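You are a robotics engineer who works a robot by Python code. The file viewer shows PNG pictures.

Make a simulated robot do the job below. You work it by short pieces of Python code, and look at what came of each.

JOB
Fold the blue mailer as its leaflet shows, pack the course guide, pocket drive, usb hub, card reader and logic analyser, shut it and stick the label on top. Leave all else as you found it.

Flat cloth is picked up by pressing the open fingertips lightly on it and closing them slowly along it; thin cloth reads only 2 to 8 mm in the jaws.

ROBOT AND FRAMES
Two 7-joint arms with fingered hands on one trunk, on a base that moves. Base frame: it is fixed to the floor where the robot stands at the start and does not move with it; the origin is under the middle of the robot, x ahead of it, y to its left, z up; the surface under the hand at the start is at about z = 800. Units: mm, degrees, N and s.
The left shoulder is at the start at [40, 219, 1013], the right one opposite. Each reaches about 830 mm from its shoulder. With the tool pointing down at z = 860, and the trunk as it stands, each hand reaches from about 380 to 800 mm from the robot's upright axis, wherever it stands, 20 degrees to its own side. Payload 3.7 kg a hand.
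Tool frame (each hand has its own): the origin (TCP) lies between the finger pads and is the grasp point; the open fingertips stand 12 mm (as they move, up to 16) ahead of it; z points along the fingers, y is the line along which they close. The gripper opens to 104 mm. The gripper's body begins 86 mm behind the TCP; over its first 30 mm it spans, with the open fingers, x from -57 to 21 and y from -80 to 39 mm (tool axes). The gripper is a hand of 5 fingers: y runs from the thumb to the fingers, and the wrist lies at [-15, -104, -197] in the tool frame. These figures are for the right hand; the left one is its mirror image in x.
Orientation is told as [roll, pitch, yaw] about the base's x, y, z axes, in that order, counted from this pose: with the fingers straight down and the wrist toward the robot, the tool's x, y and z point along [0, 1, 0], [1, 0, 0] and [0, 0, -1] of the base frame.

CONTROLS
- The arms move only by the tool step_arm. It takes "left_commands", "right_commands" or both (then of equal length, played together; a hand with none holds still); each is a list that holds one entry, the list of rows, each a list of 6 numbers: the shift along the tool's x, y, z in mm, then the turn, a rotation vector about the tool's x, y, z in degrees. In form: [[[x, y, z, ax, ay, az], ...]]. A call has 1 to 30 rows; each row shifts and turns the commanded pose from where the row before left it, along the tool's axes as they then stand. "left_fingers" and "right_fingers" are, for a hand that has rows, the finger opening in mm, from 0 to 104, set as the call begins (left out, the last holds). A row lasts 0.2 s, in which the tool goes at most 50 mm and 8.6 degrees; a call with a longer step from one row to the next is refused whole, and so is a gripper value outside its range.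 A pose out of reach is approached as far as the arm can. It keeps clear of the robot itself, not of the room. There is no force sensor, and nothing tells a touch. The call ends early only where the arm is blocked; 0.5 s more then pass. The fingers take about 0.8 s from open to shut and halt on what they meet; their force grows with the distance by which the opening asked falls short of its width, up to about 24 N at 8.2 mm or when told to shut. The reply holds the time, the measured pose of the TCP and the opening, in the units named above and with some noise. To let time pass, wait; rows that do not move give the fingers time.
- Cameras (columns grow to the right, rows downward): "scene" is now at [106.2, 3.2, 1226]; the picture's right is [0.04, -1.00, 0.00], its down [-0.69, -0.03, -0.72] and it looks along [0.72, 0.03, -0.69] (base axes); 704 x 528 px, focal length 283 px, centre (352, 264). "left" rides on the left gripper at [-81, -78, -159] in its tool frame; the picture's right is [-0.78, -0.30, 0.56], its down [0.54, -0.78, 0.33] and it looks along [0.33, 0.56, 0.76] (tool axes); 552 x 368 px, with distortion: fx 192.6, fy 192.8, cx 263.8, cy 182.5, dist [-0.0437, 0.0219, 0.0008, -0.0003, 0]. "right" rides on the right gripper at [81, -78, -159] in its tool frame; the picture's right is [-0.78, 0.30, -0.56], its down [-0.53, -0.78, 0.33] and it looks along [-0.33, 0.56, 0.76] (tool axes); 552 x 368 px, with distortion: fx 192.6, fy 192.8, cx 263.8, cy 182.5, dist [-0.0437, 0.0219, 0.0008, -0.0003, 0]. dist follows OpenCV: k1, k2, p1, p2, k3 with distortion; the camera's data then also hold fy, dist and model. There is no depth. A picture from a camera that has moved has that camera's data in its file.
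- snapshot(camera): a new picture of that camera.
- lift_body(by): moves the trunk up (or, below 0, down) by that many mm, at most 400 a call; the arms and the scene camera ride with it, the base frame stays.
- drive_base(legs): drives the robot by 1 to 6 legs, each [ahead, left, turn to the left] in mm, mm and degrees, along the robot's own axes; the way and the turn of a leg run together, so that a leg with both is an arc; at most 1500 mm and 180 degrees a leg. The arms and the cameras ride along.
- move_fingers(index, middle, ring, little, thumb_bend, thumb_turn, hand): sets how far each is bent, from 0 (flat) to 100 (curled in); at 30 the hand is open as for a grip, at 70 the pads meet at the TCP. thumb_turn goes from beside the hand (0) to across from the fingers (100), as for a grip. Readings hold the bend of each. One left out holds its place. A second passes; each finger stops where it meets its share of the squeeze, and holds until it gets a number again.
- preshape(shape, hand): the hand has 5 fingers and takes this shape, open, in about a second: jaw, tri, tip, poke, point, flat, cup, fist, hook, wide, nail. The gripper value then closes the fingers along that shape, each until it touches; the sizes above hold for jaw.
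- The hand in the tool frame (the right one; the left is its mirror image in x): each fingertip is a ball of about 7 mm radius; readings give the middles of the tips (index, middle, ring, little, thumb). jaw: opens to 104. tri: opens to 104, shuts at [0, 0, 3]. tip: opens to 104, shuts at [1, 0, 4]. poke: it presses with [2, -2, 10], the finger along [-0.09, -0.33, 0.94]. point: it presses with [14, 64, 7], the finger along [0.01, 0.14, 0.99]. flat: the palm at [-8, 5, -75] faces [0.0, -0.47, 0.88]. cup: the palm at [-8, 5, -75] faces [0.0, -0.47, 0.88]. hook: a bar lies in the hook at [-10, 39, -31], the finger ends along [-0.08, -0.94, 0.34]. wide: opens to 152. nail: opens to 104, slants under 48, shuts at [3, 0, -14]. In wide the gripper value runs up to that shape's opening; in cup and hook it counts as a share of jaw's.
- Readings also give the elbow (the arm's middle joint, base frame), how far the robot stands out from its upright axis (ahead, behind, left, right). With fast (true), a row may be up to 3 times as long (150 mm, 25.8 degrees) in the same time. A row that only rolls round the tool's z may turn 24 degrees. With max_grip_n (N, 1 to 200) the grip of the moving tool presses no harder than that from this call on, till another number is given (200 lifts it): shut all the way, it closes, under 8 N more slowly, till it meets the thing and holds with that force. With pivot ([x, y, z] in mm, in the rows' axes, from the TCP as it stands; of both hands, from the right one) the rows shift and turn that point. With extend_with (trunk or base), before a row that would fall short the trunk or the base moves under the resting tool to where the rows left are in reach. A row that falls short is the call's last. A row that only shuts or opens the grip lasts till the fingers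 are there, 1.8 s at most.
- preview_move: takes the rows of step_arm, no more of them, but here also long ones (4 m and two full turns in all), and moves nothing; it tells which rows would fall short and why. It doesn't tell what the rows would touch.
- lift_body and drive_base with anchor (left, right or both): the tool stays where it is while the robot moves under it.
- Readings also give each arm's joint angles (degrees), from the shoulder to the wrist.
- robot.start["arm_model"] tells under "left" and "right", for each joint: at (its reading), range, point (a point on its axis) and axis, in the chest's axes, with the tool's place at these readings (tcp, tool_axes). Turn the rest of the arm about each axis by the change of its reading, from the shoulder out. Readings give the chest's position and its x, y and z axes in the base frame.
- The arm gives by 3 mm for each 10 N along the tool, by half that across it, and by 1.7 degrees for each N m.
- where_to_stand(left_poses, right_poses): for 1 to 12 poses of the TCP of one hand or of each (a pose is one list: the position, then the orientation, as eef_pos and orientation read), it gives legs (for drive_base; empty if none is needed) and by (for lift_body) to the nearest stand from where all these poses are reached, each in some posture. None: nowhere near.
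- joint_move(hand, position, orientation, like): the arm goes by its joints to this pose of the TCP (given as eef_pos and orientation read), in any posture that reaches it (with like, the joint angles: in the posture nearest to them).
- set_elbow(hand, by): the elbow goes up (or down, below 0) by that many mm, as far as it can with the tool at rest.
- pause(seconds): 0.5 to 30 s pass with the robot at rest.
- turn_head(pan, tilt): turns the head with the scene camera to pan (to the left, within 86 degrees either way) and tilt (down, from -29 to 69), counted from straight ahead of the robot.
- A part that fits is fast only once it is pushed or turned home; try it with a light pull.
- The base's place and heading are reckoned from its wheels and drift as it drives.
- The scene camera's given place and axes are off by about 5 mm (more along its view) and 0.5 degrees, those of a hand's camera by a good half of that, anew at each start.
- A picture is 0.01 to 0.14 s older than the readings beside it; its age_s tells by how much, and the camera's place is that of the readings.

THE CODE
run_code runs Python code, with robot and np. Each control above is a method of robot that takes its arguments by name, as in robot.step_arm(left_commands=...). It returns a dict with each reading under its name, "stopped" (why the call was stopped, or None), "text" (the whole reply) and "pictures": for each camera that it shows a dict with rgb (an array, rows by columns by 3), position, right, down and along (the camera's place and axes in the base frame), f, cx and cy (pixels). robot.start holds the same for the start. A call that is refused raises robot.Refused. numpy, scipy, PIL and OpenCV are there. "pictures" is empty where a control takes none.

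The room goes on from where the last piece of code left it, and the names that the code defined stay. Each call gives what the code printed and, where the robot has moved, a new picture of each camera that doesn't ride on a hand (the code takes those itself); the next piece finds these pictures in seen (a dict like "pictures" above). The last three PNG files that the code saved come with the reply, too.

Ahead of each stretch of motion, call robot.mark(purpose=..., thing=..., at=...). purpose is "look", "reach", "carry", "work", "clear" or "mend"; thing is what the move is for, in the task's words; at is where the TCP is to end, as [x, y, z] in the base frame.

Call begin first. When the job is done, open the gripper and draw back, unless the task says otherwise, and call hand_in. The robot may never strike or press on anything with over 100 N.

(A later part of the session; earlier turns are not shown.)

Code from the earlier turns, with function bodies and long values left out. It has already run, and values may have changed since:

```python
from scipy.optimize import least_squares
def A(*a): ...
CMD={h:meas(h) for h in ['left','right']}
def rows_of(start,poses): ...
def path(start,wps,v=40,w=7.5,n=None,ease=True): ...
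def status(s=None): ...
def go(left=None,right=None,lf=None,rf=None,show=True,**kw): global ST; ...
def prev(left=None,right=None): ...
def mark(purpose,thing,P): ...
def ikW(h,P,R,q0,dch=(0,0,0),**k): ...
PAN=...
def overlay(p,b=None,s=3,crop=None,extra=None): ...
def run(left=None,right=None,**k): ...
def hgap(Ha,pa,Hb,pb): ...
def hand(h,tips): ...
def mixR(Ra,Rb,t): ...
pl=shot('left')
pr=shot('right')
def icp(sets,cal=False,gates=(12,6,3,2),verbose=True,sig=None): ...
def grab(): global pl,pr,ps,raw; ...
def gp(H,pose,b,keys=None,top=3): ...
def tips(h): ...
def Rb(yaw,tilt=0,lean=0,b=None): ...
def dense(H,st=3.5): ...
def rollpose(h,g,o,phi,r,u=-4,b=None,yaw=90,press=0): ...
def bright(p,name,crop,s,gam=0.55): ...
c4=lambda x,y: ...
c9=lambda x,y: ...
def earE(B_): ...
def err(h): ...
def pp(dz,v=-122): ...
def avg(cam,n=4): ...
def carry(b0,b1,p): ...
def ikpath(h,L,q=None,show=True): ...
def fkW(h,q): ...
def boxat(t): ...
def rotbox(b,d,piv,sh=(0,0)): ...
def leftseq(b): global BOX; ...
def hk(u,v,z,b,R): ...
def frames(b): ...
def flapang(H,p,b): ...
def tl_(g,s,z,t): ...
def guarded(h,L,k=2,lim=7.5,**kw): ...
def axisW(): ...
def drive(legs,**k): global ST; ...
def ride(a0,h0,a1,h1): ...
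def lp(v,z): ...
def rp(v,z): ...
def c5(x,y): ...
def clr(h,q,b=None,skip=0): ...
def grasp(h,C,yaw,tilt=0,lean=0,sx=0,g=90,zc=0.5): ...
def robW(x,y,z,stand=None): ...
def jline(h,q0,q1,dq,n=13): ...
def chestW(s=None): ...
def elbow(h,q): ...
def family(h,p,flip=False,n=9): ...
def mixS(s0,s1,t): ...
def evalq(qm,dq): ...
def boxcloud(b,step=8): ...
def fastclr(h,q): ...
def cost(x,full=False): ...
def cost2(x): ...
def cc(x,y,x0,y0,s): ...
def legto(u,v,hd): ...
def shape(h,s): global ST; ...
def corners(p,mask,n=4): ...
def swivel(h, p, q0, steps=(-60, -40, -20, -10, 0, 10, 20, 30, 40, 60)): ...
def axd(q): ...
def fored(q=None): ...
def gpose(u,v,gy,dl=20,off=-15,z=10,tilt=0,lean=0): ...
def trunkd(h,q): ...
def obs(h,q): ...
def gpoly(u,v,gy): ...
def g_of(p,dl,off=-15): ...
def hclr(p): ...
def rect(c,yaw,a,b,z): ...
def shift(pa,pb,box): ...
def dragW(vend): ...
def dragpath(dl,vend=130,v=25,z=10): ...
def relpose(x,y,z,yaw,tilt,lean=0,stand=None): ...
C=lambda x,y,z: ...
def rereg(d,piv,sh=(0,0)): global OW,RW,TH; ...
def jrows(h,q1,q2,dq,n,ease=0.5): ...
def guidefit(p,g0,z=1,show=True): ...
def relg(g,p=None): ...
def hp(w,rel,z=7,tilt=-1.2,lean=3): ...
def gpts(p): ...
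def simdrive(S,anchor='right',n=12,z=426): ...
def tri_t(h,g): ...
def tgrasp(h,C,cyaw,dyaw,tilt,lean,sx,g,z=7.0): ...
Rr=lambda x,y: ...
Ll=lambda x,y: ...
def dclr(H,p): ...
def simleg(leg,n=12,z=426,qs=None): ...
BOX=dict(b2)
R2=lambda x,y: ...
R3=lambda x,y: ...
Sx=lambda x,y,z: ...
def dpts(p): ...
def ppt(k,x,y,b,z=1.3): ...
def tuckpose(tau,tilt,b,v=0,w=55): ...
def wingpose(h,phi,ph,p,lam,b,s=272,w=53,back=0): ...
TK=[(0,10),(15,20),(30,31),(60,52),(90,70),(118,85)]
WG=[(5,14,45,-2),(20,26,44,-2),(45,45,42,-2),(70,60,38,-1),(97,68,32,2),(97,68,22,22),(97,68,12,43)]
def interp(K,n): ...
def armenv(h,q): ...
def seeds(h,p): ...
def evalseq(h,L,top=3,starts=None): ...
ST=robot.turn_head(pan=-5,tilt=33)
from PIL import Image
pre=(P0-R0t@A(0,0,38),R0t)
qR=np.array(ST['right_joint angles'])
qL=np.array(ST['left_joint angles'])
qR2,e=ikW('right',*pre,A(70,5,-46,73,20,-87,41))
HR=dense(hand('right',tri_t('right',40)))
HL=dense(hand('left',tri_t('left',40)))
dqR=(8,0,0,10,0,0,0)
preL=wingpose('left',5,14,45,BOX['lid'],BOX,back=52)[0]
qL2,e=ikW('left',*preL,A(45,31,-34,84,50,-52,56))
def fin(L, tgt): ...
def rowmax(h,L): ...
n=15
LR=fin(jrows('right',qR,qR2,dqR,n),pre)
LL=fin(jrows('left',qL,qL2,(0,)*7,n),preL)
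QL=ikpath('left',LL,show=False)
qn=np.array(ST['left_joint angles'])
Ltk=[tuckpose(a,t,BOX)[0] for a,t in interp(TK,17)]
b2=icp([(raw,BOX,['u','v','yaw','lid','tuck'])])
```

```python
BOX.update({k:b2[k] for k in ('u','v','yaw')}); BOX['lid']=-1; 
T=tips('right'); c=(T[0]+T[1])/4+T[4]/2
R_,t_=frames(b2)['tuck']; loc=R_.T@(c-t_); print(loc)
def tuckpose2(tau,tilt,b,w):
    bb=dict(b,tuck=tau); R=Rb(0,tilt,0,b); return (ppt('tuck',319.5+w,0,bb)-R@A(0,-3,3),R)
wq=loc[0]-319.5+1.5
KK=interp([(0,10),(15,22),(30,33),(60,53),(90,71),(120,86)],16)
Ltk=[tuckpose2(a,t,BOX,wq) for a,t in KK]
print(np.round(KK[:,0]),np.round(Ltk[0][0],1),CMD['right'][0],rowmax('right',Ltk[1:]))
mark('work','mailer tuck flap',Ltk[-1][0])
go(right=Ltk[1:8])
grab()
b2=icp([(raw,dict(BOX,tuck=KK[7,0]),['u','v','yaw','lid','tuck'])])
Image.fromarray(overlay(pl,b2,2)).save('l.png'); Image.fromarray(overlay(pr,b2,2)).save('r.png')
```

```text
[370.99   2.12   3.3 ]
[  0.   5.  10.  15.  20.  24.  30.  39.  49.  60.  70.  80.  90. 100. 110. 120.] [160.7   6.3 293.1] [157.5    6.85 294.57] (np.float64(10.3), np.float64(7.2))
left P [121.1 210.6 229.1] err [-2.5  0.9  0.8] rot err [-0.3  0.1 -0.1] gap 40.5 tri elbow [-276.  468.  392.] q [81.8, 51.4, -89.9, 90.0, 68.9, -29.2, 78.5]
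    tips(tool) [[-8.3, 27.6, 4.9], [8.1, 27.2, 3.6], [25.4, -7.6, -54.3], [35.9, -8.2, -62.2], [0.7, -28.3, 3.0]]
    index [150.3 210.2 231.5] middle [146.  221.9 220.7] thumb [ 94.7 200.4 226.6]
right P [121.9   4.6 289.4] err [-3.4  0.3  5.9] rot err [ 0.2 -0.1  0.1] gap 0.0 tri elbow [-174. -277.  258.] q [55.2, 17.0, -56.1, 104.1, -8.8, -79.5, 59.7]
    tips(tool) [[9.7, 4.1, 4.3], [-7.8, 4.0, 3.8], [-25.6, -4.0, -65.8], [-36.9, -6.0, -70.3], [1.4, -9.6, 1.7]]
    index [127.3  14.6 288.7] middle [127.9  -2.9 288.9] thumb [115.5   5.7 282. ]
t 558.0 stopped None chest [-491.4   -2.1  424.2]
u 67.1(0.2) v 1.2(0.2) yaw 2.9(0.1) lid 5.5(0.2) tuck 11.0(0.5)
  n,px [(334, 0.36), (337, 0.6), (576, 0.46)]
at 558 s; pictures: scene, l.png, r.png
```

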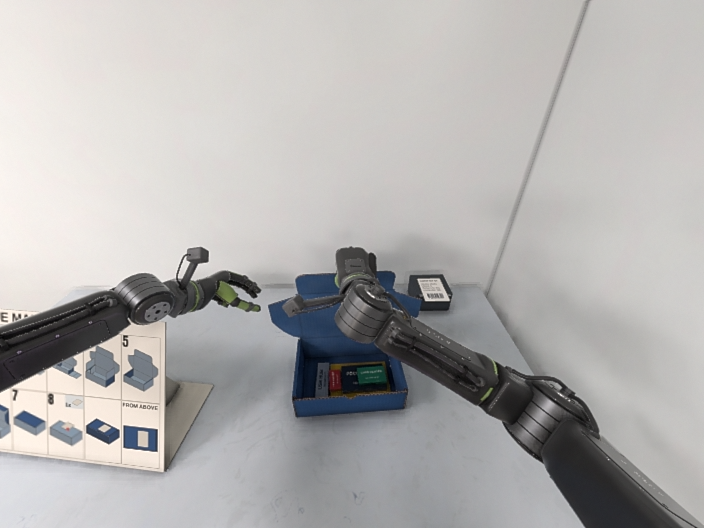

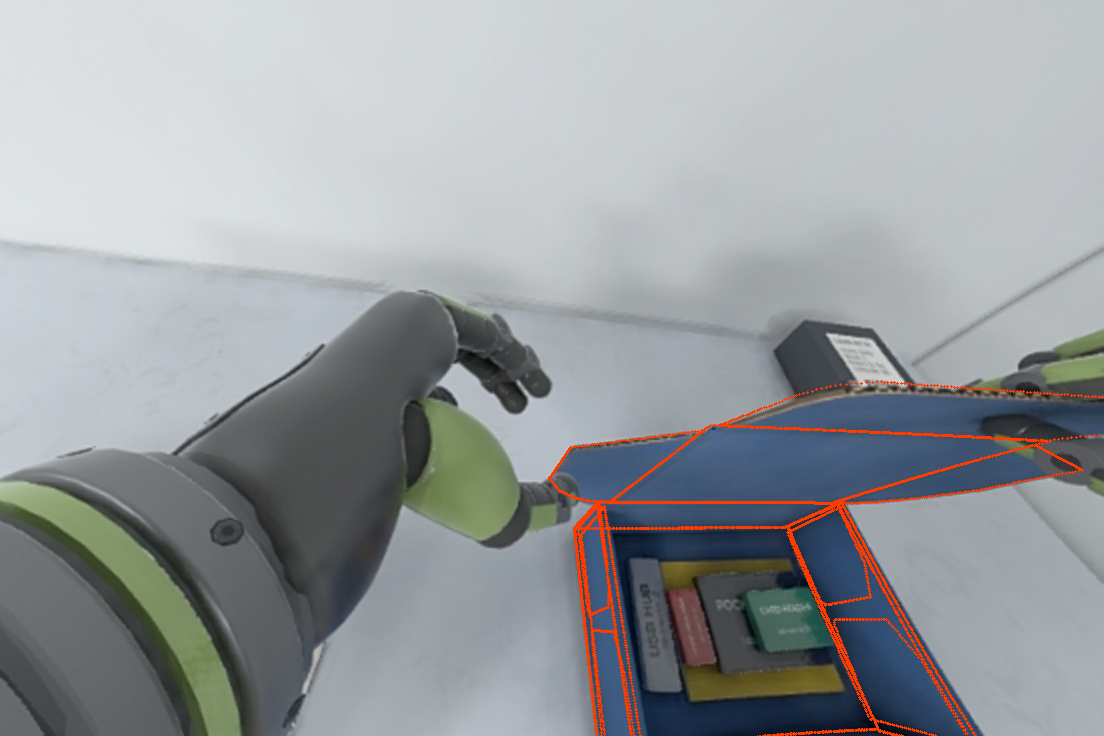

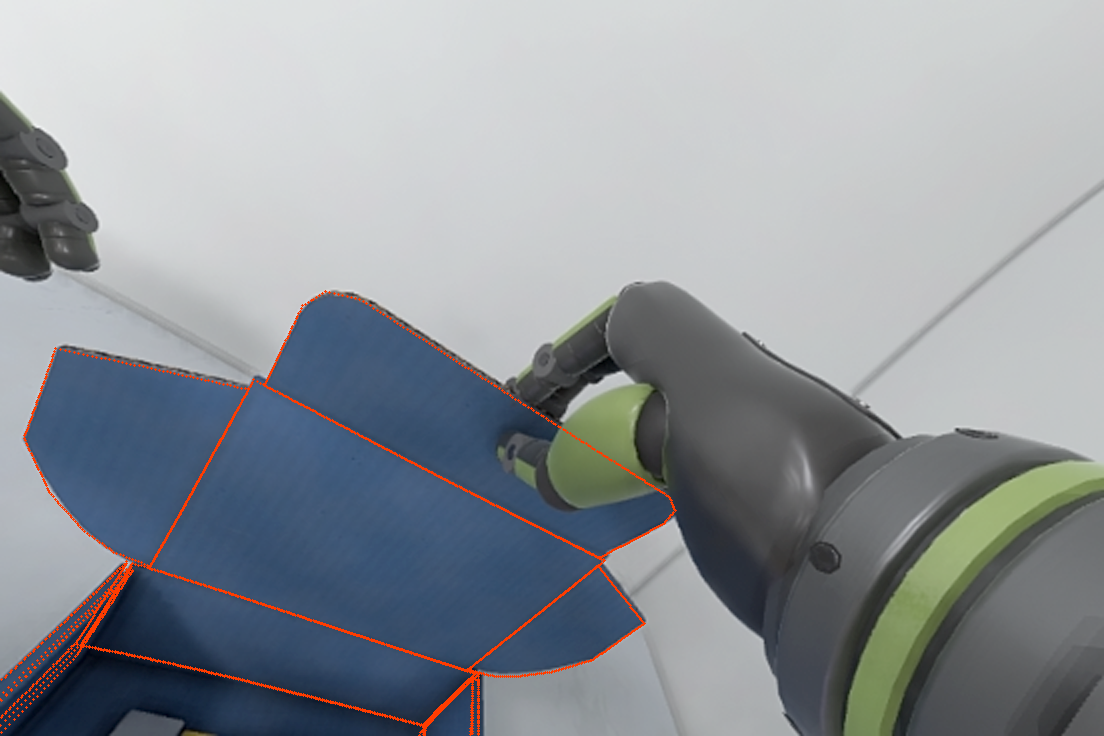

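```python
go(right=Ltk[8:12])
grab()
def lidtuck(w):
    T=tips('right'); c=(T[0]+T[1])/4+T[4]/2
    r=least_squares(lambda x:(ppt('tuck',319.5+w,0,dict(BOX,lid=x[0],tuck=x[1]),3)-c)[[0,2]],[0,60]); return r.x
g_=lidtuck(51.5); print(g_)
b2=icp([(raw,dict(BOX,lid=g_[0],tuck=g_[1]),['u','v','yaw','lid','tuck'])])
Image.fromarray(overlay(pl,b2,2)).save('l.png'); Image.fromarray(overlay(pr,b2,2)).save('r.png')
```

```text
left P [121.6 210.9 228.8] err [-2.1  1.2  0.5] rot err [-0.3  0.1 -0.1] gap 40.5 tri elbow [-276.  468.  392.] q [81.7, 51.4, -90.0, 90.0, 68.9, -29.1, 78.4]
    tips(tool) [[-8.3, 27.6, 4.9], [9.0, 27.3, 3.8], [25.4, -7.6, -54.3], [35.9, -8.2, -62.2], [0.7, -28.3, 3.0]]
    index [150.7 210.5 231.2] middle [146.4 222.7 219.6] thumb [ 95.1 200.6 226.3]
right P [102.    2.8 256.2] err [-1.2 -0.3  4.5] rot err [ 0.1 -0.4  0.4] gap 0.0 tri elbow [-222. -302.  208.] q [42.6, 21.4, -67.3, 103.0, -52.2, -67.9, 84.8]
    tips(tool) [[10.3, 3.2, 3.9], [-7.6, 3.3, 4.1], [-25.6, -4.0, -65.8], [-36.9, -6.0, -70.3], [1.0, -9.6, 3.0]]
    index [106.2  13.4 257.5] middle [107.6  -4.5 257.5] thumb [100.7   3.7 246.2]
t 559.4 stopped None chest [-490.9   -1.8  424.5]
[ 0.21 71.9 ]
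u 67.1(0.3) v 0.1(0.2) yaw 3.1(0.1) lid -0.1(0.2) tuck 74.5(0.2)
  n,px [(365, 0.6), (420, 0.6), (496, 0.59)]
at 559 s; pictures: scene, l.png, r.png
```

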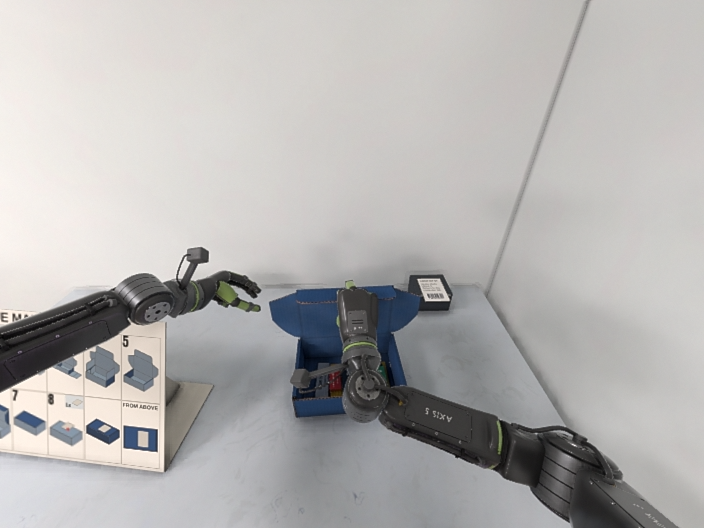

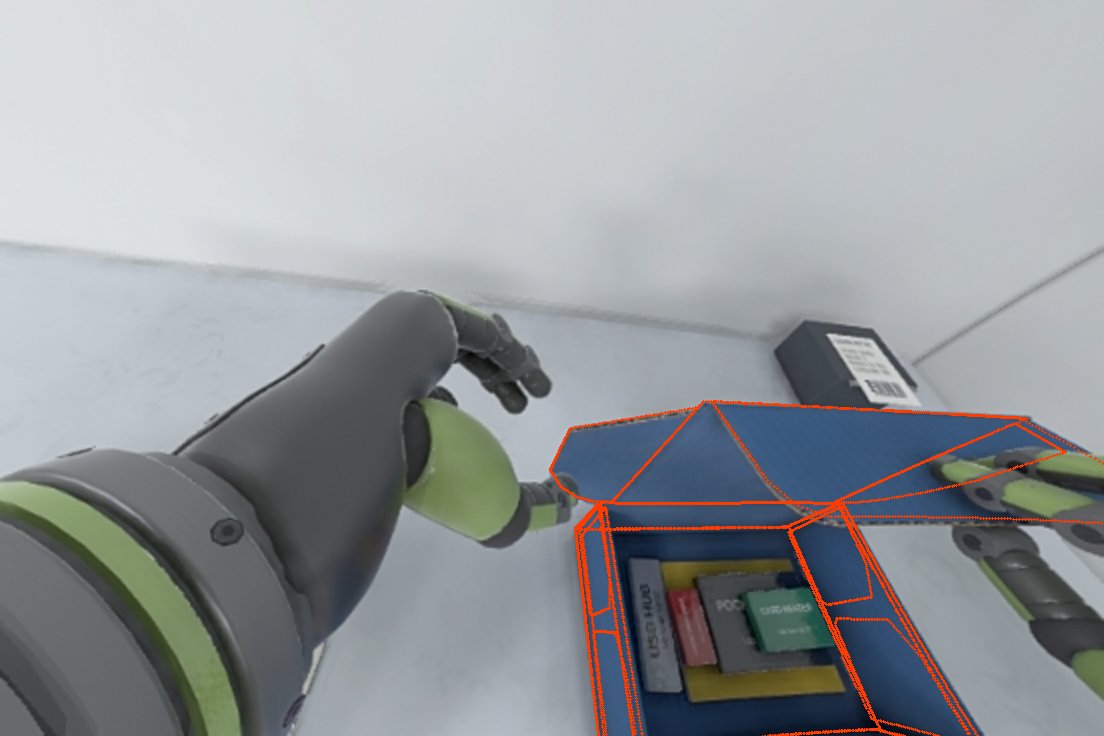

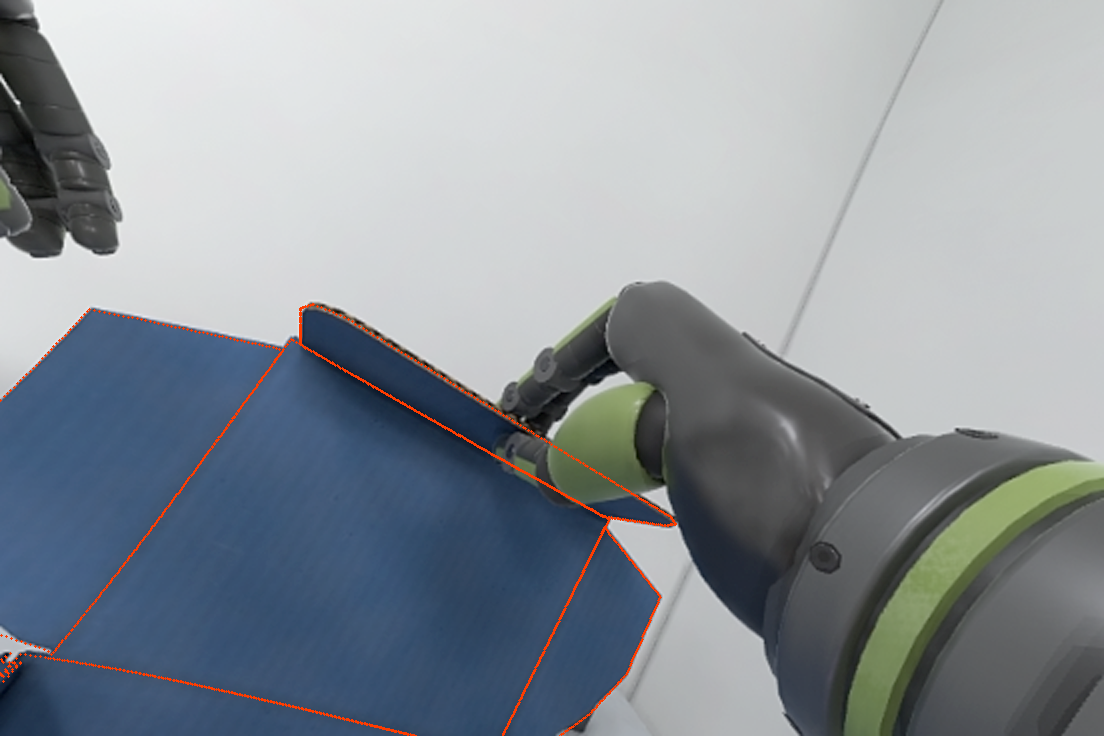

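```python
go(right=Ltk[12:])
grab()
g_=lidtuck(51.5); print(g_)
b2=icp([(raw,dict(BOX,lid=g_[0],tuck=g_[1]),['u','v','yaw','lid','tuck'])])
Image.fromarray(overlay(pl,b2,2)).save('l.png'); Image.fromarray(overlay(pr,b2,2)).save('r.png')
```

```text
left P [121.5 210.8 228.9] err [-2.2  1.1  0.6] rot err [-0.3  0.1 -0.1] gap 40.5 tri elbow [-276.  468.  392.] q [81.7, 51.3, -90.0, 89.9, 68.9, -29.2, 78.5]
    tips(tool) [[-8.3, 27.6, 4.9], [9.0, 27.3, 3.8], [25.4, -7.6, -54.3], [35.9, -8.2, -62.2], [0.7, -28.3, 3.0]]
    index [150.6 210.4 231.3] middle [146.3 222.6 219.7] thumb [ 95.  200.5 226.4]
right P [105.2   3.1 221.7] err [-1.7 -0.3  6.7] rot err [ 0.  -1.2  0.3] gap 0.0 tri elbow [-232. -277.  188.] q [39.9, 17.1, -74.4, 80.6, -87.1, -72.7, 114.9]
    tips(tool) [[9.7, 4.6, 5.1], [-9.5, 4.9, 4.5], [-25.6, -4.0, -65.8], [-36.9, -6.0, -70.3], [0.7, -10.2, 3.1]]
    index [109.9  13.1 226. ] middle [110.5  -6.1 226.4] thumb [107.7   3.9 211.4]
t 560.6 stopped None chest [-491.5   -1.5  424.6]
[ -1.3  110.71]
u 67.2(0.5) v 0.3(0.2) yaw 3.4(0.1) lid -2.0(0.2) tuck 109.2(0.5)
  n,px [(425, 0.65), (395, 0.29), (264, 0.91)]
at 561 s; pictures: scene, l.png, r.png
```

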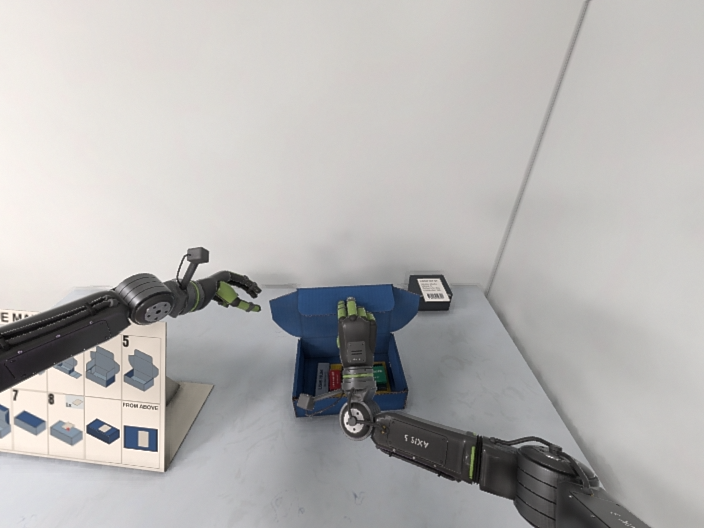

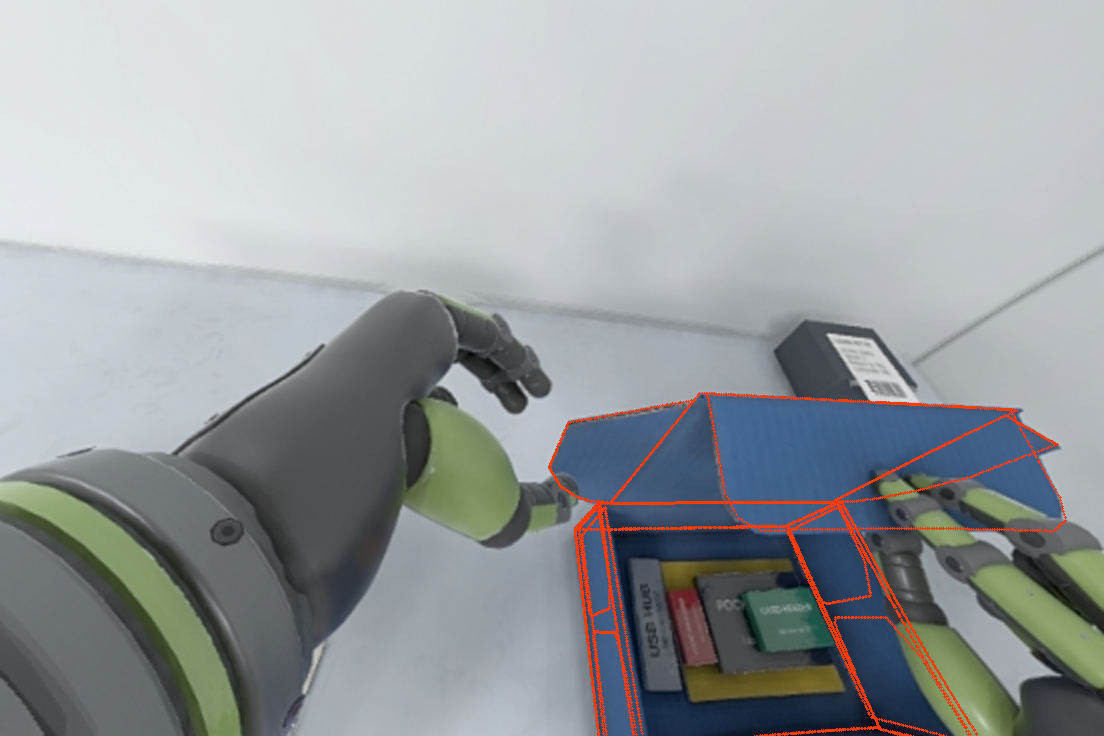

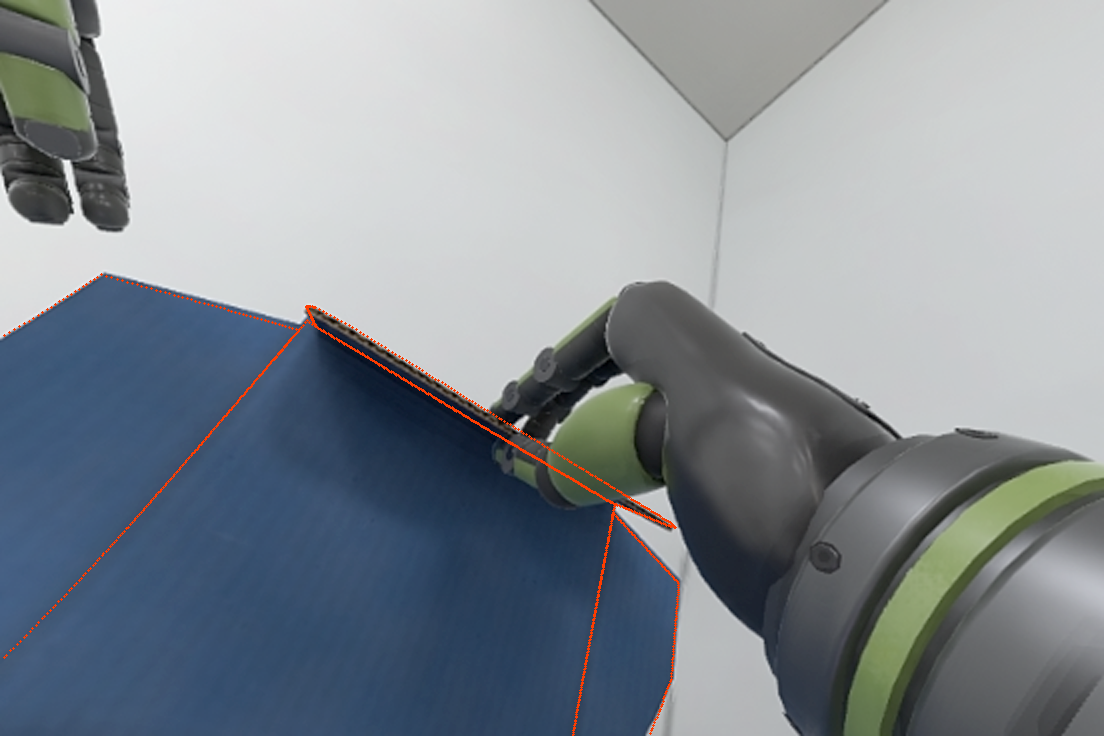

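```python
Lx=[tuckpose2(126,88,BOX,wq),tuckpose2(132,90,BOX,wq)]
qR=np.array(ST['right_joint angles'])
Q=ikpath('right',Lx,qR); print([clr('right',q,dict(BOX,tuck=0,lid=-60)) for q in Q], gp(dense(hand('right',tri_t('right',0))),Lx[-1],dict(BOX,tuck=122),top=4))
# release path
rel=tuckpose2(96,76,BOX,wq+4)
out=(rel[0]+A(-45,-8,14),Rb(0,66,0))
Lrel=path(Lx[-1],[rel,out],v=22,w=6.5)
Q=ikpath('right',Lrel,Q[-1])
b70=dict(BOX,tuck=70)
preR=wingpose('right',5,14,45,BOX['lid'],BOX,back=45)[0]
qR2,e=ikW('right',*preR,A(45,37,-33,80,61,-50,47)); print(np.round(qR2),e,np.round(preR[0]))
for dq in [(0,)*7,(-4,8,0,12,0,0,0)]:
  print(dq)
  for q in jline('right',Q[-1],qR2,dq,11):
    p=fkW('right',q); print(np.round(p[0]),clr('right',q,b70),gp(HR,p,b70,top=1))
```

```text
[110.   3. 210.] [ 40.  15. -75.  76. -89. -74. 118.] 0.0 dq 5
   [113.   4. 206.] [ 40.  14. -76.  72. -91. -76. 122.] 0.0 dq 4
[(23.8, 'F', 'wr0'), (12.4, 'F', 'wr0')] [(-8.0, 'tuck', 'middle3', (366, -9, 2)), (13.7, 'F', 'wrist', (-202, -15, -41)), (30.3, 'lid', 'index3', (295, 9, 40)), (45.9, 'eFL', 'cam', (-204, 87, 38))]
   [112.   4. 213.] [ 40.  16. -75.  77. -88. -73. 117.] 0.0 dq 5
   [106.   3. 227.] [ 39.  18. -72.  86. -80. -69. 108.] 0.1 dq 9
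   [ 97.   3. 236.] [ 38.  20. -69.  94. -72. -67.  98.] 0.1 dq 9
   [ 84.   1. 244.] [ 37.  21. -68. 101. -66. -67.  91.] 0.0 dq 7
   [ 64.  -3. 249.] [ 36.  22. -67. 108. -60. -69.  84.] 0.0 dq 7
   [ 52.  -5. 250.] [ 35.  23. -66. 112. -57. -71.  81.] 0.0 dq 4
[ 45.  44. -30.  85.  65. -54.  48.] 0.047673604271082096 [ 153. -194.  223.]
(0, 0, 0, 0, 0, 0, 0)
[ 52.  -5. 250.] (30.9, 'tuck', 'index') [(17.0, 'tuck', 'index3', (416, 3, 0))]
[ 82. -32. 216.] (-0.9, 'tuck', 'index') [(-9.4, 'tuck', 'middle2', (389, -43, 1))]
[103. -60. 186.] (-5.0, 'tuck', 'l2') [(-6.8, 'tuck', 'middle1', (369, -72, 5))]
[118. -86. 162.] (-6.5, 'wR', 'ring') [(3.5, 'lid', 'middle2', (278, -102, 15))]
[ 128. -110.  145.] (-4.7, 'lid', 'i2') [(-9.9, 'wR', 'middle2', (261, -129, 1))]
[ 134. -131.  135.] (-9.4, 'wR', 'l2') [(-11.0, 'wR', 'middle1', (278, -156, 1))]
[ 138. -147.  134.] (-0.4, 'wR', 'ik') [(-10.8, 'wR', 'middle1', (280, -180, 1))]
[ 141. -161.  142.] (-4.8, 'wR', 'ik') [(-9.4, 'wR', 'index1', (289, -184, 0))]
[ 144. -172.  159.] (17.2, 'wR', 'ik') [(5.9, 'wR', 'middle3', (238, -189, -12))]
[ 148. -182.  187.] (34.8, 'wR', 'i2') [(9.5, 'wR', 'index3', (273, -184, -17))]
[ 153. -194.  223.] (49.6, 'wR', 'index') [(24.2, 'wR', 'index3', (310, -196, -20))]
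(-4, 8, 0, 12, 0, 0, 0)
[ 52.  -5. 250.] (30.9, 'tuck', 'index') [(17.0, 'tuck', 'index3', (416, 3, 0))]
[ 67. -40. 220.] (-2.9, 'tuck', 'index') [(-0.5, 'tuck', 'middle2', (399, -50, 7))]
[ 76. -72. 195.] (1.3, 'tuck', 'i2') [(-0.4, 'tuck', 'middle2', (397, -82, 10))]
[  83. -100.  174.] (15.0, 'tuck', 'i2') [(12.0, 'tuck', 'middle1', (377, -111, 24))]
[  88. -124.  159.] (10.1, 'wR', 'ring') [(29.9, 'tuck', 'index1', (392, -121, 38))]
[  93. -144.  150.] (0.8, 'wR', 'ring') [(20.7, 'wR', 'middle2', (257, -162, 32))]
[  99. -160.  148.] (-6.8, 'wR', 'index') [(11.2, 'wR', 'middle2', (276, -185, 23))]
[ 107. -172.  154.] (-3.6, 'wR', 'index') [(5.6, 'wR', 'middle2', (251, -194, 12))]
[ 119. -181.  168.] (7.2, 'wR', 'i2') [(-3.3, 'wR', 'index2', (268, -188, 5))]
[ 134. -188.  191.] (26.1, 'wR', 'index') [(-1.7, 'wR', 'index3', (277, -189, -2))]
[ 153. -194.  223.] (49.6, 'wR', 'index') [(24.2, 'wR', 'index3', (310, -196, -20))]
at 561 s; pictures: none, as the robot has not moved
```

```python
Lx=[tuckpose2(126,87,BOX,wq),tuckpose2(131,88,BOX,wq)]
Q=ikpath('right',Lx,qR,show=False); print([clr('right',q,dict(BOX,tuck=0,lid=-60)) for q in Q])
mid=(A(62,-130,262),mixR(out[1],preR[1],.5))
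Lrel=path(Lx[-1],[rel+(20,),out+(26,),mid,preR],v=40,w=7)
Q=ikpath('right',Lrel,Q[-1],show=False)
for q,p in zip(Q,Lrel): print(np.round(p[0]),np.round(q),clr('right',q,b70),gp(HR,p,b70,top=1))
```

```text
[(26.8, 'F', 'wr0'), (19.5, 'F', 'wr0')]
[110.   4. 217.] [ 40.  17. -74.  80. -85. -71. 114.] (-0.7, 'tuck', 'i2') [(-8.8, 'tuck', 'middle3', (370, -9, 2))]
[101.   3. 233.] [ 39.  19. -70.  91. -75. -68. 102.] (16.3, 'tuck', 'i2') [(-5.1, 'tuck', 'middle3', (371, -9, -2))]
[ 81.   1. 243.] [ 37.  21. -68. 101. -67. -68.  91.] (26.1, 'tuck', 'index') [(-3.5, 'tuck', 'middle3', (390, -10, -4))]
[ 54.  -4. 249.] [ 35.  22. -67. 110. -60. -70.  82.] (30.3, 'tuck', 'index') [(15.6, 'tuck', 'index3', (415, 4, 1))]
[ 53. -14. 253.] [ 35.  24. -64. 115. -51. -71.  80.] (31.1, 'tuck', 'index') [(16.5, 'tuck', 'middle3', (416, -24, -1))]
[ 53. -34. 256.] [ 35.  28. -60. 119. -42. -70.  79.] (29.0, 'tuck', 'ring') [(15.2, 'tuck', 'middle3', (414, -45, -2))]
[ 55. -60. 259.] [ 35.  33. -55. 123. -31. -69.  80.] (25.8, 'tuck', 'ring') [(13.6, 'tuck', 'middle3', (413, -72, -3))]
[ 57. -88. 260.] [ 35.  39. -51. 126. -20. -67.  82.] (28.3, 'tuck', 'index') [(13.4, 'tuck', 'middle3', (410, -101, -3))]
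[  59. -113.  262.] [ 35.  45. -46. 127.  -8. -64.  83.] (30.6, 'tuck', 'index') [(18.3, 'tuck', 'index3', (410, -111, -8))]
[  62. -132.  262.] [ 36.  50. -43. 126.   3. -60.  84.] (38.6, 'tuck', 'index') [(26.3, 'tuck', 'index3', (406, -130, -8))]
[  69. -146.  260.] [ 38.  53. -41. 123.  15. -56.  84.] (42, 'wallR', 'fore0') [(35.5, 'tuck', 'index3', (398, -146, -7))]
[  82. -160.  255.] [ 40.  55. -41. 118.  26. -52.  81.] (34, 'wallR', 'fore0') [(44.0, 'tuck', 'index3', (383, -160, -5))]
[  99. -172.  248.] [ 43.  56. -42. 111.  38. -47.  76.] (32, 'wallR', 'fore0') [(44.5, 'wR', 'middle3', (328, -190, 36))]
[ 119. -183.  239.] [ 47.  56. -45. 102.  52. -44.  68.] (35, 'wallR', 'fore0') [(27.0, 'wR', 'middle3', (317, -200, 16))]
[ 141. -191.  229.] [ 51.  53. -47.  91.  65. -44.  58.] (42.3, 'wR', 'index') [(20.5, 'wR', 'middle3', (304, -206, -7))]
[ 153. -194.  223.] [ 53.  51. -47.  85.  72. -44.  53.] (49.6, 'wR', 'index') [(24.2, 'wR', 'index3', (310, -196, -20))]
at 561 s; pictures: none, as the robot has not moved
```

```python
go(right=Lx,show=False)
g_=lidtuck(51.5); print(g_,err('right'))
mark('clear','mailer tuck flap',Lrel[4][0])
go(right=Lrel[:5],rf=40)
grab()
b2=icp([(raw,dict(BOX,tuck=66),['u','v','yaw','lid','tuck','wL','wR'])])
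Image.fromarray(overlay(pl,b2,2)).save('l.png'); Image.fromarray(overlay(pr,b2,2)).save('r.png')
```

```text
[ -2.79 116.75] [-1.41  0.35 10.64]
left P [122.5 209.4 229.7] err [-1.2 -0.3  1.4] rot err [-0.3  0.2 -0.1] gap 40.5 tri elbow [-279.  467.  396.] q [81.7, 51.5, -90.0, 90.0, 68.8, -29.1, 78.5]
    tips(tool) [[-8.3, 27.6, 4.9], [9.0, 27.3, 3.8], [25.4, -7.6, -54.3], [35.9, -8.2, -62.2], [0.7, -28.3, 3.0]]
    index [151.6 209.  232. ] middle [147.3 221.3 220.5] thumb [ 96.1 199.2 227.2]
right P [ 52.6 -15.4 252.2] err [-0.1 -1.8 -0.7] rot err [-0.4 -0.  -0.1] gap 42.3 tri elbow [-250. -321.  194.] q [36.4, 25.3, -65.7, 115.2, -50.7, -72.2, 80.8]
    tips(tool) [[9.2, 28.3, 4.1], [-9.3, 26.7, 3.7], [-25.1, -7.1, -56.3], [-36.5, -7.0, -63.2], [0.3, -29.3, 2.6]]
    index [ 68.8  -6.2 275.7] middle [ 68.9 -24.6 273.6] thumb [ 41.1 -14.5 225.1]
t 562.9 stopped None chest [-490.2   -1.5  425.4]
u 71.6(0.5) v 0.9(0.2) yaw 3.8(0.1) lid 0.9(0.2) tuck 58.1(0.3) wL 2.2(0.6) wR 8.5(0.8)
  n,px [(381, 0.55), (479, 0.44), (479, 0.47)]
at 563 s; pictures: scene, l.png, r.png
```

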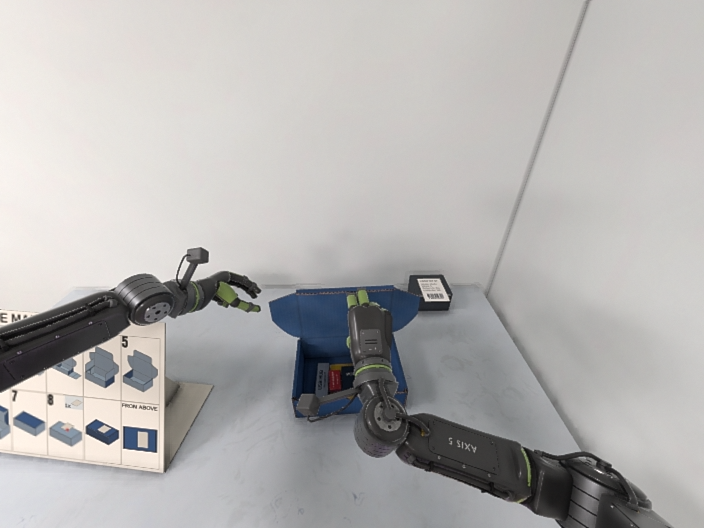

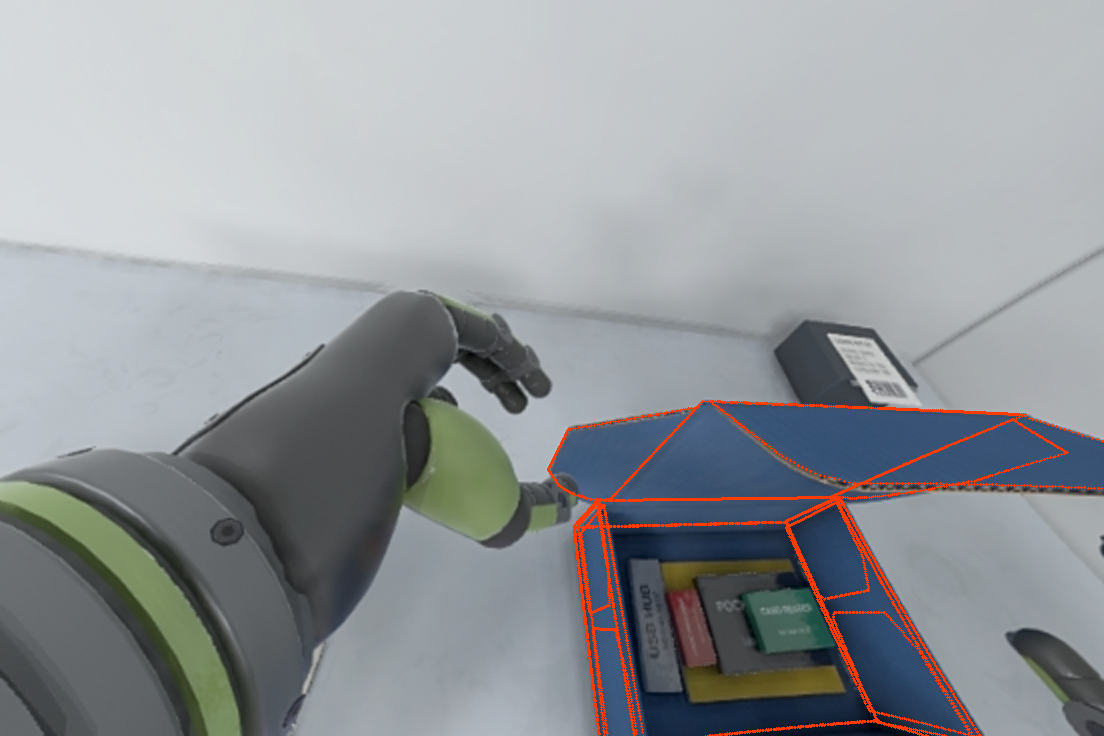

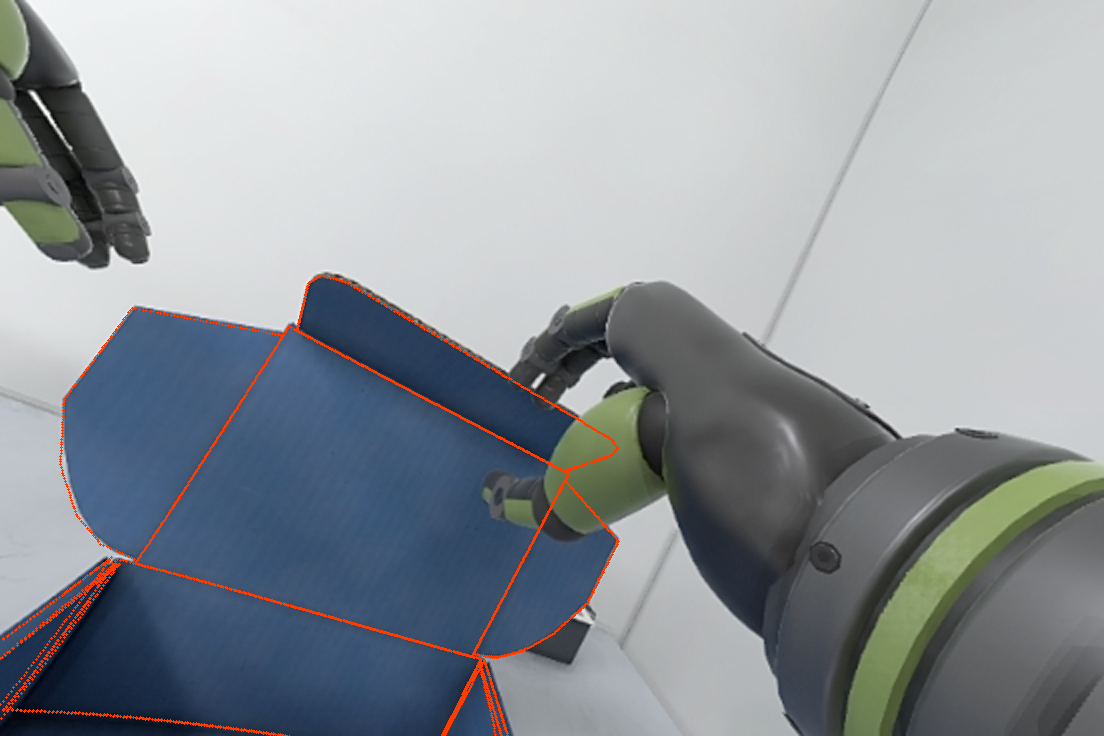

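```python
b2=icp([(raw,dict(BOX,tuck=60),['lid','tuck','wL','wR'])]); BOX.update(b2); print(BOX)
qR=np.array(ST['right_joint angles']); qL=np.array(ST['left_joint angles'])
Q=ikpath('right',Lrel[5:],qR,show=False)
print(min(gp(HR,p,BOX,top=1)[0] for p in Lrel[5:]),np.round(Q[-1]),elbow('right',Q[-1]),[clr('right',q)[0] for q in Q])
LW={h:[wingpose(h,*k,BOX)[0] for k in interp(WG,19)] for h in ('left','right')}
for h,q0,p in (('right',Q[-1],preR),('left',qL,preL)):
    for tgt in ([45,37,-33,80,61,-50,47] if h=='right' else [45,31,-34,84,50,-52,56], q0):
        q,e=ikW(h,*p,np.array(tgt,float)); print(h,np.round(q),np.round(elbow(h,q)))
        evalseq(h,[p]+LW[h],1,starts=[q])
```

```text
lid -0.7(0.1) tuck 59.6(0.3) wL 3.4(0.4) wR 4.6(0.5)
  n,px [(390, 0.54), (458, 0.58), (412, 0.55)]
{'u': 67.50025358805003, 'v': 1.183846324054674, 'yaw': 3.1239107235410364, 'F': 86, 'B': 88.98078913019783, 'lid': -0.6986420868395319, 'tuck': 59.6213855938908, 'eFL': 90, 'eBL': 90, 'oL': 90, 'sL': 85, 'iL': 95, 'wL': 3.4211730268395733, 'eFR': 90, 'eBR': 90, 'oR': 90, 'sR': 85, 'iR': 95, 'wR': 4.642558469808712, 'pitch': 0.0, 'dz': 0.0, 'roll': 0}
(13.5, 'tuck', 'index3', (412, -84, 9)) [ 55.  52. -50.  86.  73. -43.  54.] [-242.2  -444.77  316.81] [19.2, 15.2, 16.8, 21.3, 32.3, 38, 30, 28, 32, 42, 50]
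right [ 44.  44. -30.  86.  65. -54.  48.] [-243. -416.  270.]
     [ 44  44 -30  86  65 -54  48] [  6  20 -40 108 -55 -63 158] lim 14 env 63 dq 10 e 0 q6 50 [-243. -416.  270.] [-382. -311.  127.]
right [ 55.  52. -50.  86.  73. -43.  54.] [-242. -445.  317.]
     [ 55  52 -50  86  73 -43  54] [ 19  30 -58 108 -48 -76 169] lim 3 env 35 dq 10 e 0 q6 39 [-242. -445.  317.] [-325. -354.  161.]
left [ 46.  36. -32.  90.  54. -57.  57.] [-281.  413.  255.]
     [ 46  36 -32  90  54 -57  57] [ 12  13 -49 102 -58 -68 158] lim 13 env 28 dq 9 e 0 q6 52 [-281.  413.  255.] [-396.  280.  122.]
left [ 82.  51. -90.  90.  68. -29.  79.] [-272.  469.  393.]
     [ 82  51 -90  90  68 -29  79] [ 26  21 -68 102 -48 -82 169] lim 3 env 28 dq 10 e 0 q6 26 [-272.  469.  393.] [-335.  328.  158.]
at 563 s; pictures: none, as the robot has not moved
```

```python
sw=swivel('right',CMD['right'],qR); z0=elbow('right',sw[0])[2]; best=None
for k in sorted(sw):
    if k<=0 and k>-14:
        Q=ikpath('right',Lrel[5:],sw[k],show=False)
        if k%2==0: print(k,np.round(sw[k]),round(elbow('right',sw[k])[2]-z0),np.round(Q[-1]),min(clr('right',q,skip=0)[0] for q in Q[5:]))
        if best is None or abs(Q[-1][2]+31)<best[0]: best=(abs(Q[-1][2]+31),elbow('right',sw[k])[2]-z0)
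print(best)
mark('reach','mailer wings',preR[0])
ST=robot.set_elbow(hand='left',by=-138); ST=robot.set_elbow(hand='right',by=float(round(best[1])))
status()
```

```text
-12 [ 15.   9. -40. 115. -57. -49.  62.] -68 [ 39.  34. -14.  86.  56. -64.  41.] 38.2
-10 [ 18.  12. -44. 115. -57. -53.  66.] -60 [ 41.  37. -19.  86.  59. -61.  44.] 38.2
-8 [ 21.  16. -48. 115. -56. -57.  69.] -51 [ 42.  41. -24.  86.  62. -57.  46.] 38.2
-6 [ 25.  18. -52. 115. -55. -61.  72.] -40 [ 45.  44. -30.  86.  65. -53.  48.] 38.2
-4 [ 29.  21. -57. 115. -54. -65.  75.] -28 [ 48.  47. -37.  86.  68. -50.  50.] 38.2
-2 [ 32.  23. -61. 115. -52. -69.  78.] -14 [ 51.  50. -43.  86.  70. -46.  52.] 36
0 [ 36.  25. -66. 115. -51. -72.  81.] 0 [ 55.  52. -50.  86.  73. -43.  54.] 28
(np.float64(0.6796399222427247), np.float64(-39.872464632841826))
left P [122.1 210.9 230.2] err [-1.6  1.2  1.9] rot err [-0.3  0.1 -0.1] gap 40.5 tri elbow [-282.  414.  257.] q [45.8, 36.5, -31.7, 90.1, 54.6, -57.5, 56.9]
    tips(tool) [[-8.3, 27.6, 4.9], [9.0, 27.3, 3.8], [25.4, -7.6, -54.3], [35.9, -8.2, -62.2], [0.7, -28.3, 3.0]]
    index [151.2 210.5 232.5] middle [146.9 222.7 221. ] thumb [ 95.7 200.6 227.7]
right P [ 52.8 -15.  251.8] err [ 0.2 -1.4 -1.1] rot err [-0.2  0.2  0.1] gap 40.7 tri elbow [-285. -302.  160.] q [26.5, 19.9, -54.2, 115.3, -53.9, -63.2, 73.2]
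    tips(tool) [[9.8, 27.5, 3.4], [-9.3, 26.7, 3.7], [-25.1, -7.1, -56.3], [-36.6, -7.6, -61.2], [0.3, -29.3, 2.6]]
    index [ 68.1  -5.3 275. ] middle [ 69.3 -24.3 273.1] thumb [ 41.3 -14.1 224.8]
t 565.6 stopped None chest [-490.4   -1.4  423.6]
at 566 s; pictures: scene
```

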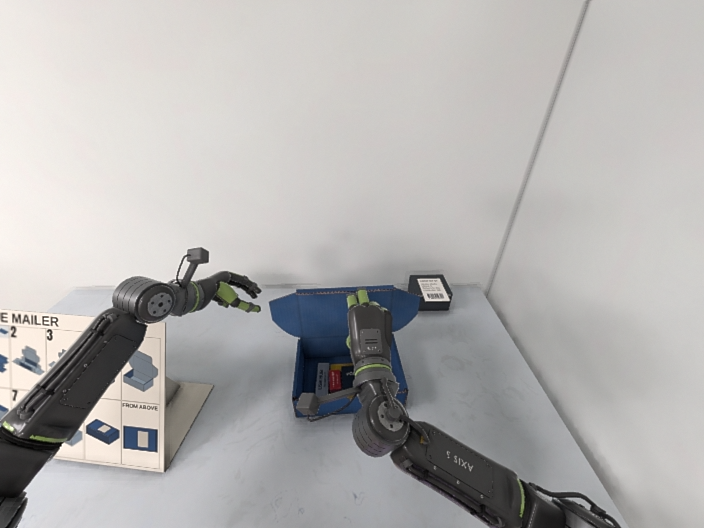

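```python
KW=interp(WG,19)
H0L=dense(hand('left',tri_t('left',0))); H0R=dense(hand('right',tri_t('right',0)))
for k in KW[::2]:
    (pL_,b_),(pR_,_)=wingpose('left',*k,BOX),wingpose('right',*k,BOX)
    ks=[x for x in PAN if x not in('wL','wR')]
    print(np.round(k),gp(H0L,pL_,b_,ks,1),gp(H0R,pR_,b_,ks,1),hgap(H0L,pL_,H0R,pR_))
gL=wingpose('left',BOX['wL'],14,45,BOX['lid'],BOX)[0]; gR=wingpose('right',BOX['wR'],14,45,BOX['lid'],BOX)[0]
print(gp(HL,gL,BOX,top=2),gp(HR,gR,BOX,top=2))
LRp=path(CMD['right'],[mid,preR],v=40,w=7)
print(len(LRp),min(gp(HR,p,BOX,top=1)[0] for p in LRp))
mark('reach','mailer wings',gR[0])
run(right=LRp)
grab()
b2=icp([(raw,BOX,['u','v','yaw','lid','tuck','wL','wR'])])
Image.fromarray(overlay(pl,b2,2)).save('l.png'); Image.fromarray(overlay(pr,b2,2)).save('r.png')
```

```text
[ 5. 14. 45. -2.] [(39.8, 'lid', 'index3', (278, 162, -3))] [(39.8, 'lid', 'index3', (278, -162, -3))] (310, 'index3', 'index3')
[14. 21. 44. -2.] [(39.6, 'lid', 'index3', (278, 162, 5))] [(39.6, 'lid', 'index3', (278, -162, 5))] (309, 'index3', 'index3')
[27. 32. 43. -2.] [(39.3, 'lid', 'index3', (278, 159, 16))] [(39.3, 'lid', 'index3', (278, -159, 16))] (297, 'thumb2', 'thumb2')
[45. 45. 42. -2.] [(38.9, 'lid', 'index3', (278, 152, 29))] [(38.9, 'lid', 'index3', (278, -152, 29))] (237, 'cam', 'cam')
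[62. 56. 40. -1.] [(38.3, 'lid', 'index3', (278, 142, 39))] [(38.3, 'lid', 'index3', (278, -142, 39))] (180, 'cam', 'cam')
[81. 64. 36. -0.] [(37.2, 'lid', 'index3', (278, 127, 45))] [(37.2, 'lid', 'index3', (278, -127, 45))] (114, 'wrist', 'wrist')
[97. 68. 32.  2.] [(36.2, 'lid', 'index3', (279, 112, 46))] [(36.2, 'lid', 'index3', (279, -112, 46))] (59, 'wrist', 'wrist')
[97. 68. 26. 14.] [(35.6, 'lid', 'index3', (277, 113, 45))] [(35.6, 'lid', 'index3', (277, -113, 45))] (66, 'wrist', 'wrist')
[97. 68. 19. 29.] [(34.8, 'tuck', 'thenar', (408, 105, 46))] [(34.8, 'tuck', 'thenar', (408, -105, 46))] (72, 'wrist', 'wrist')
[97. 68. 12. 43.] [(11.6, 'oL', 'little2', (-83, 225, -2))] [(11.6, 'oR', 'little2', (-83, -225, -2))] (75, 'wrist', 'wrist')
[(17.6, 'wL', 'middle3', (266, 178, -25)), (46.1, 'lid', 'thumb3', (271, 160, 31))] [(17.9, 'wR', 'middle3', (266, -177, -25)), (46.6, 'lid', 'thumb3', (271, -160, 32))]
11 (15.2, 'tuck', 'middle3', (411, -98, 12))
left P [122.1 208.3 229.3] err [-1.5 -1.4  1. ] rot err [-0.3  0.1 -0.1] gap 40.5 tri elbow [-283.  413.  254.] q [45.8, 36.6, -31.6, 90.3, 54.6, -57.5, 56.9]
    tips(tool) [[-8.3, 27.6, 4.9], [9.0, 27.3, 3.8], [25.4, -7.6, -54.3], [35.9, -8.2, -62.2], [0.7, -28.3, 3.0]]
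    index [151.3 207.9 231.6] middle [147.  220.1 220.1] thumb [ 95.7 198.  226.8]
right P [ 153.5 -195.6  219.8] err [ 0.7 -1.4 -3.5] rot err [-0.1  0.2  0.4] gap 40.7 tri elbow [-248. -420.  276.] q [45.4, 45.1, -32.5, 85.5, 66.1, -52.2, 48.4]
    tips(tool) [[9.8, 27.5, 3.4], [-9.3, 26.7, 3.7], [-25.1, -7.1, -56.3], [-36.6, -7.6, -61.2], [0.3, -29.3, 2.6]]
    index [ 182.3 -191.4  224.2] middle [ 179.  -204.3  210.5] thumb [ 125.1 -188.2  218.3]
t 569.0 stopped None chest [-489.8   -3.3  426. ]
u 66.6(0.4) v -1.5(0.3) yaw 3.8(0.1) lid -1.5(0.1) tuck 63.5(0.4) wL 0.9(0.7) wR 7.0(0.7)
  n,px [(452, 0.39), (537, 0.85), (321, 0.2)]
at 569 s; pictures: scene, l.png, r.png
```

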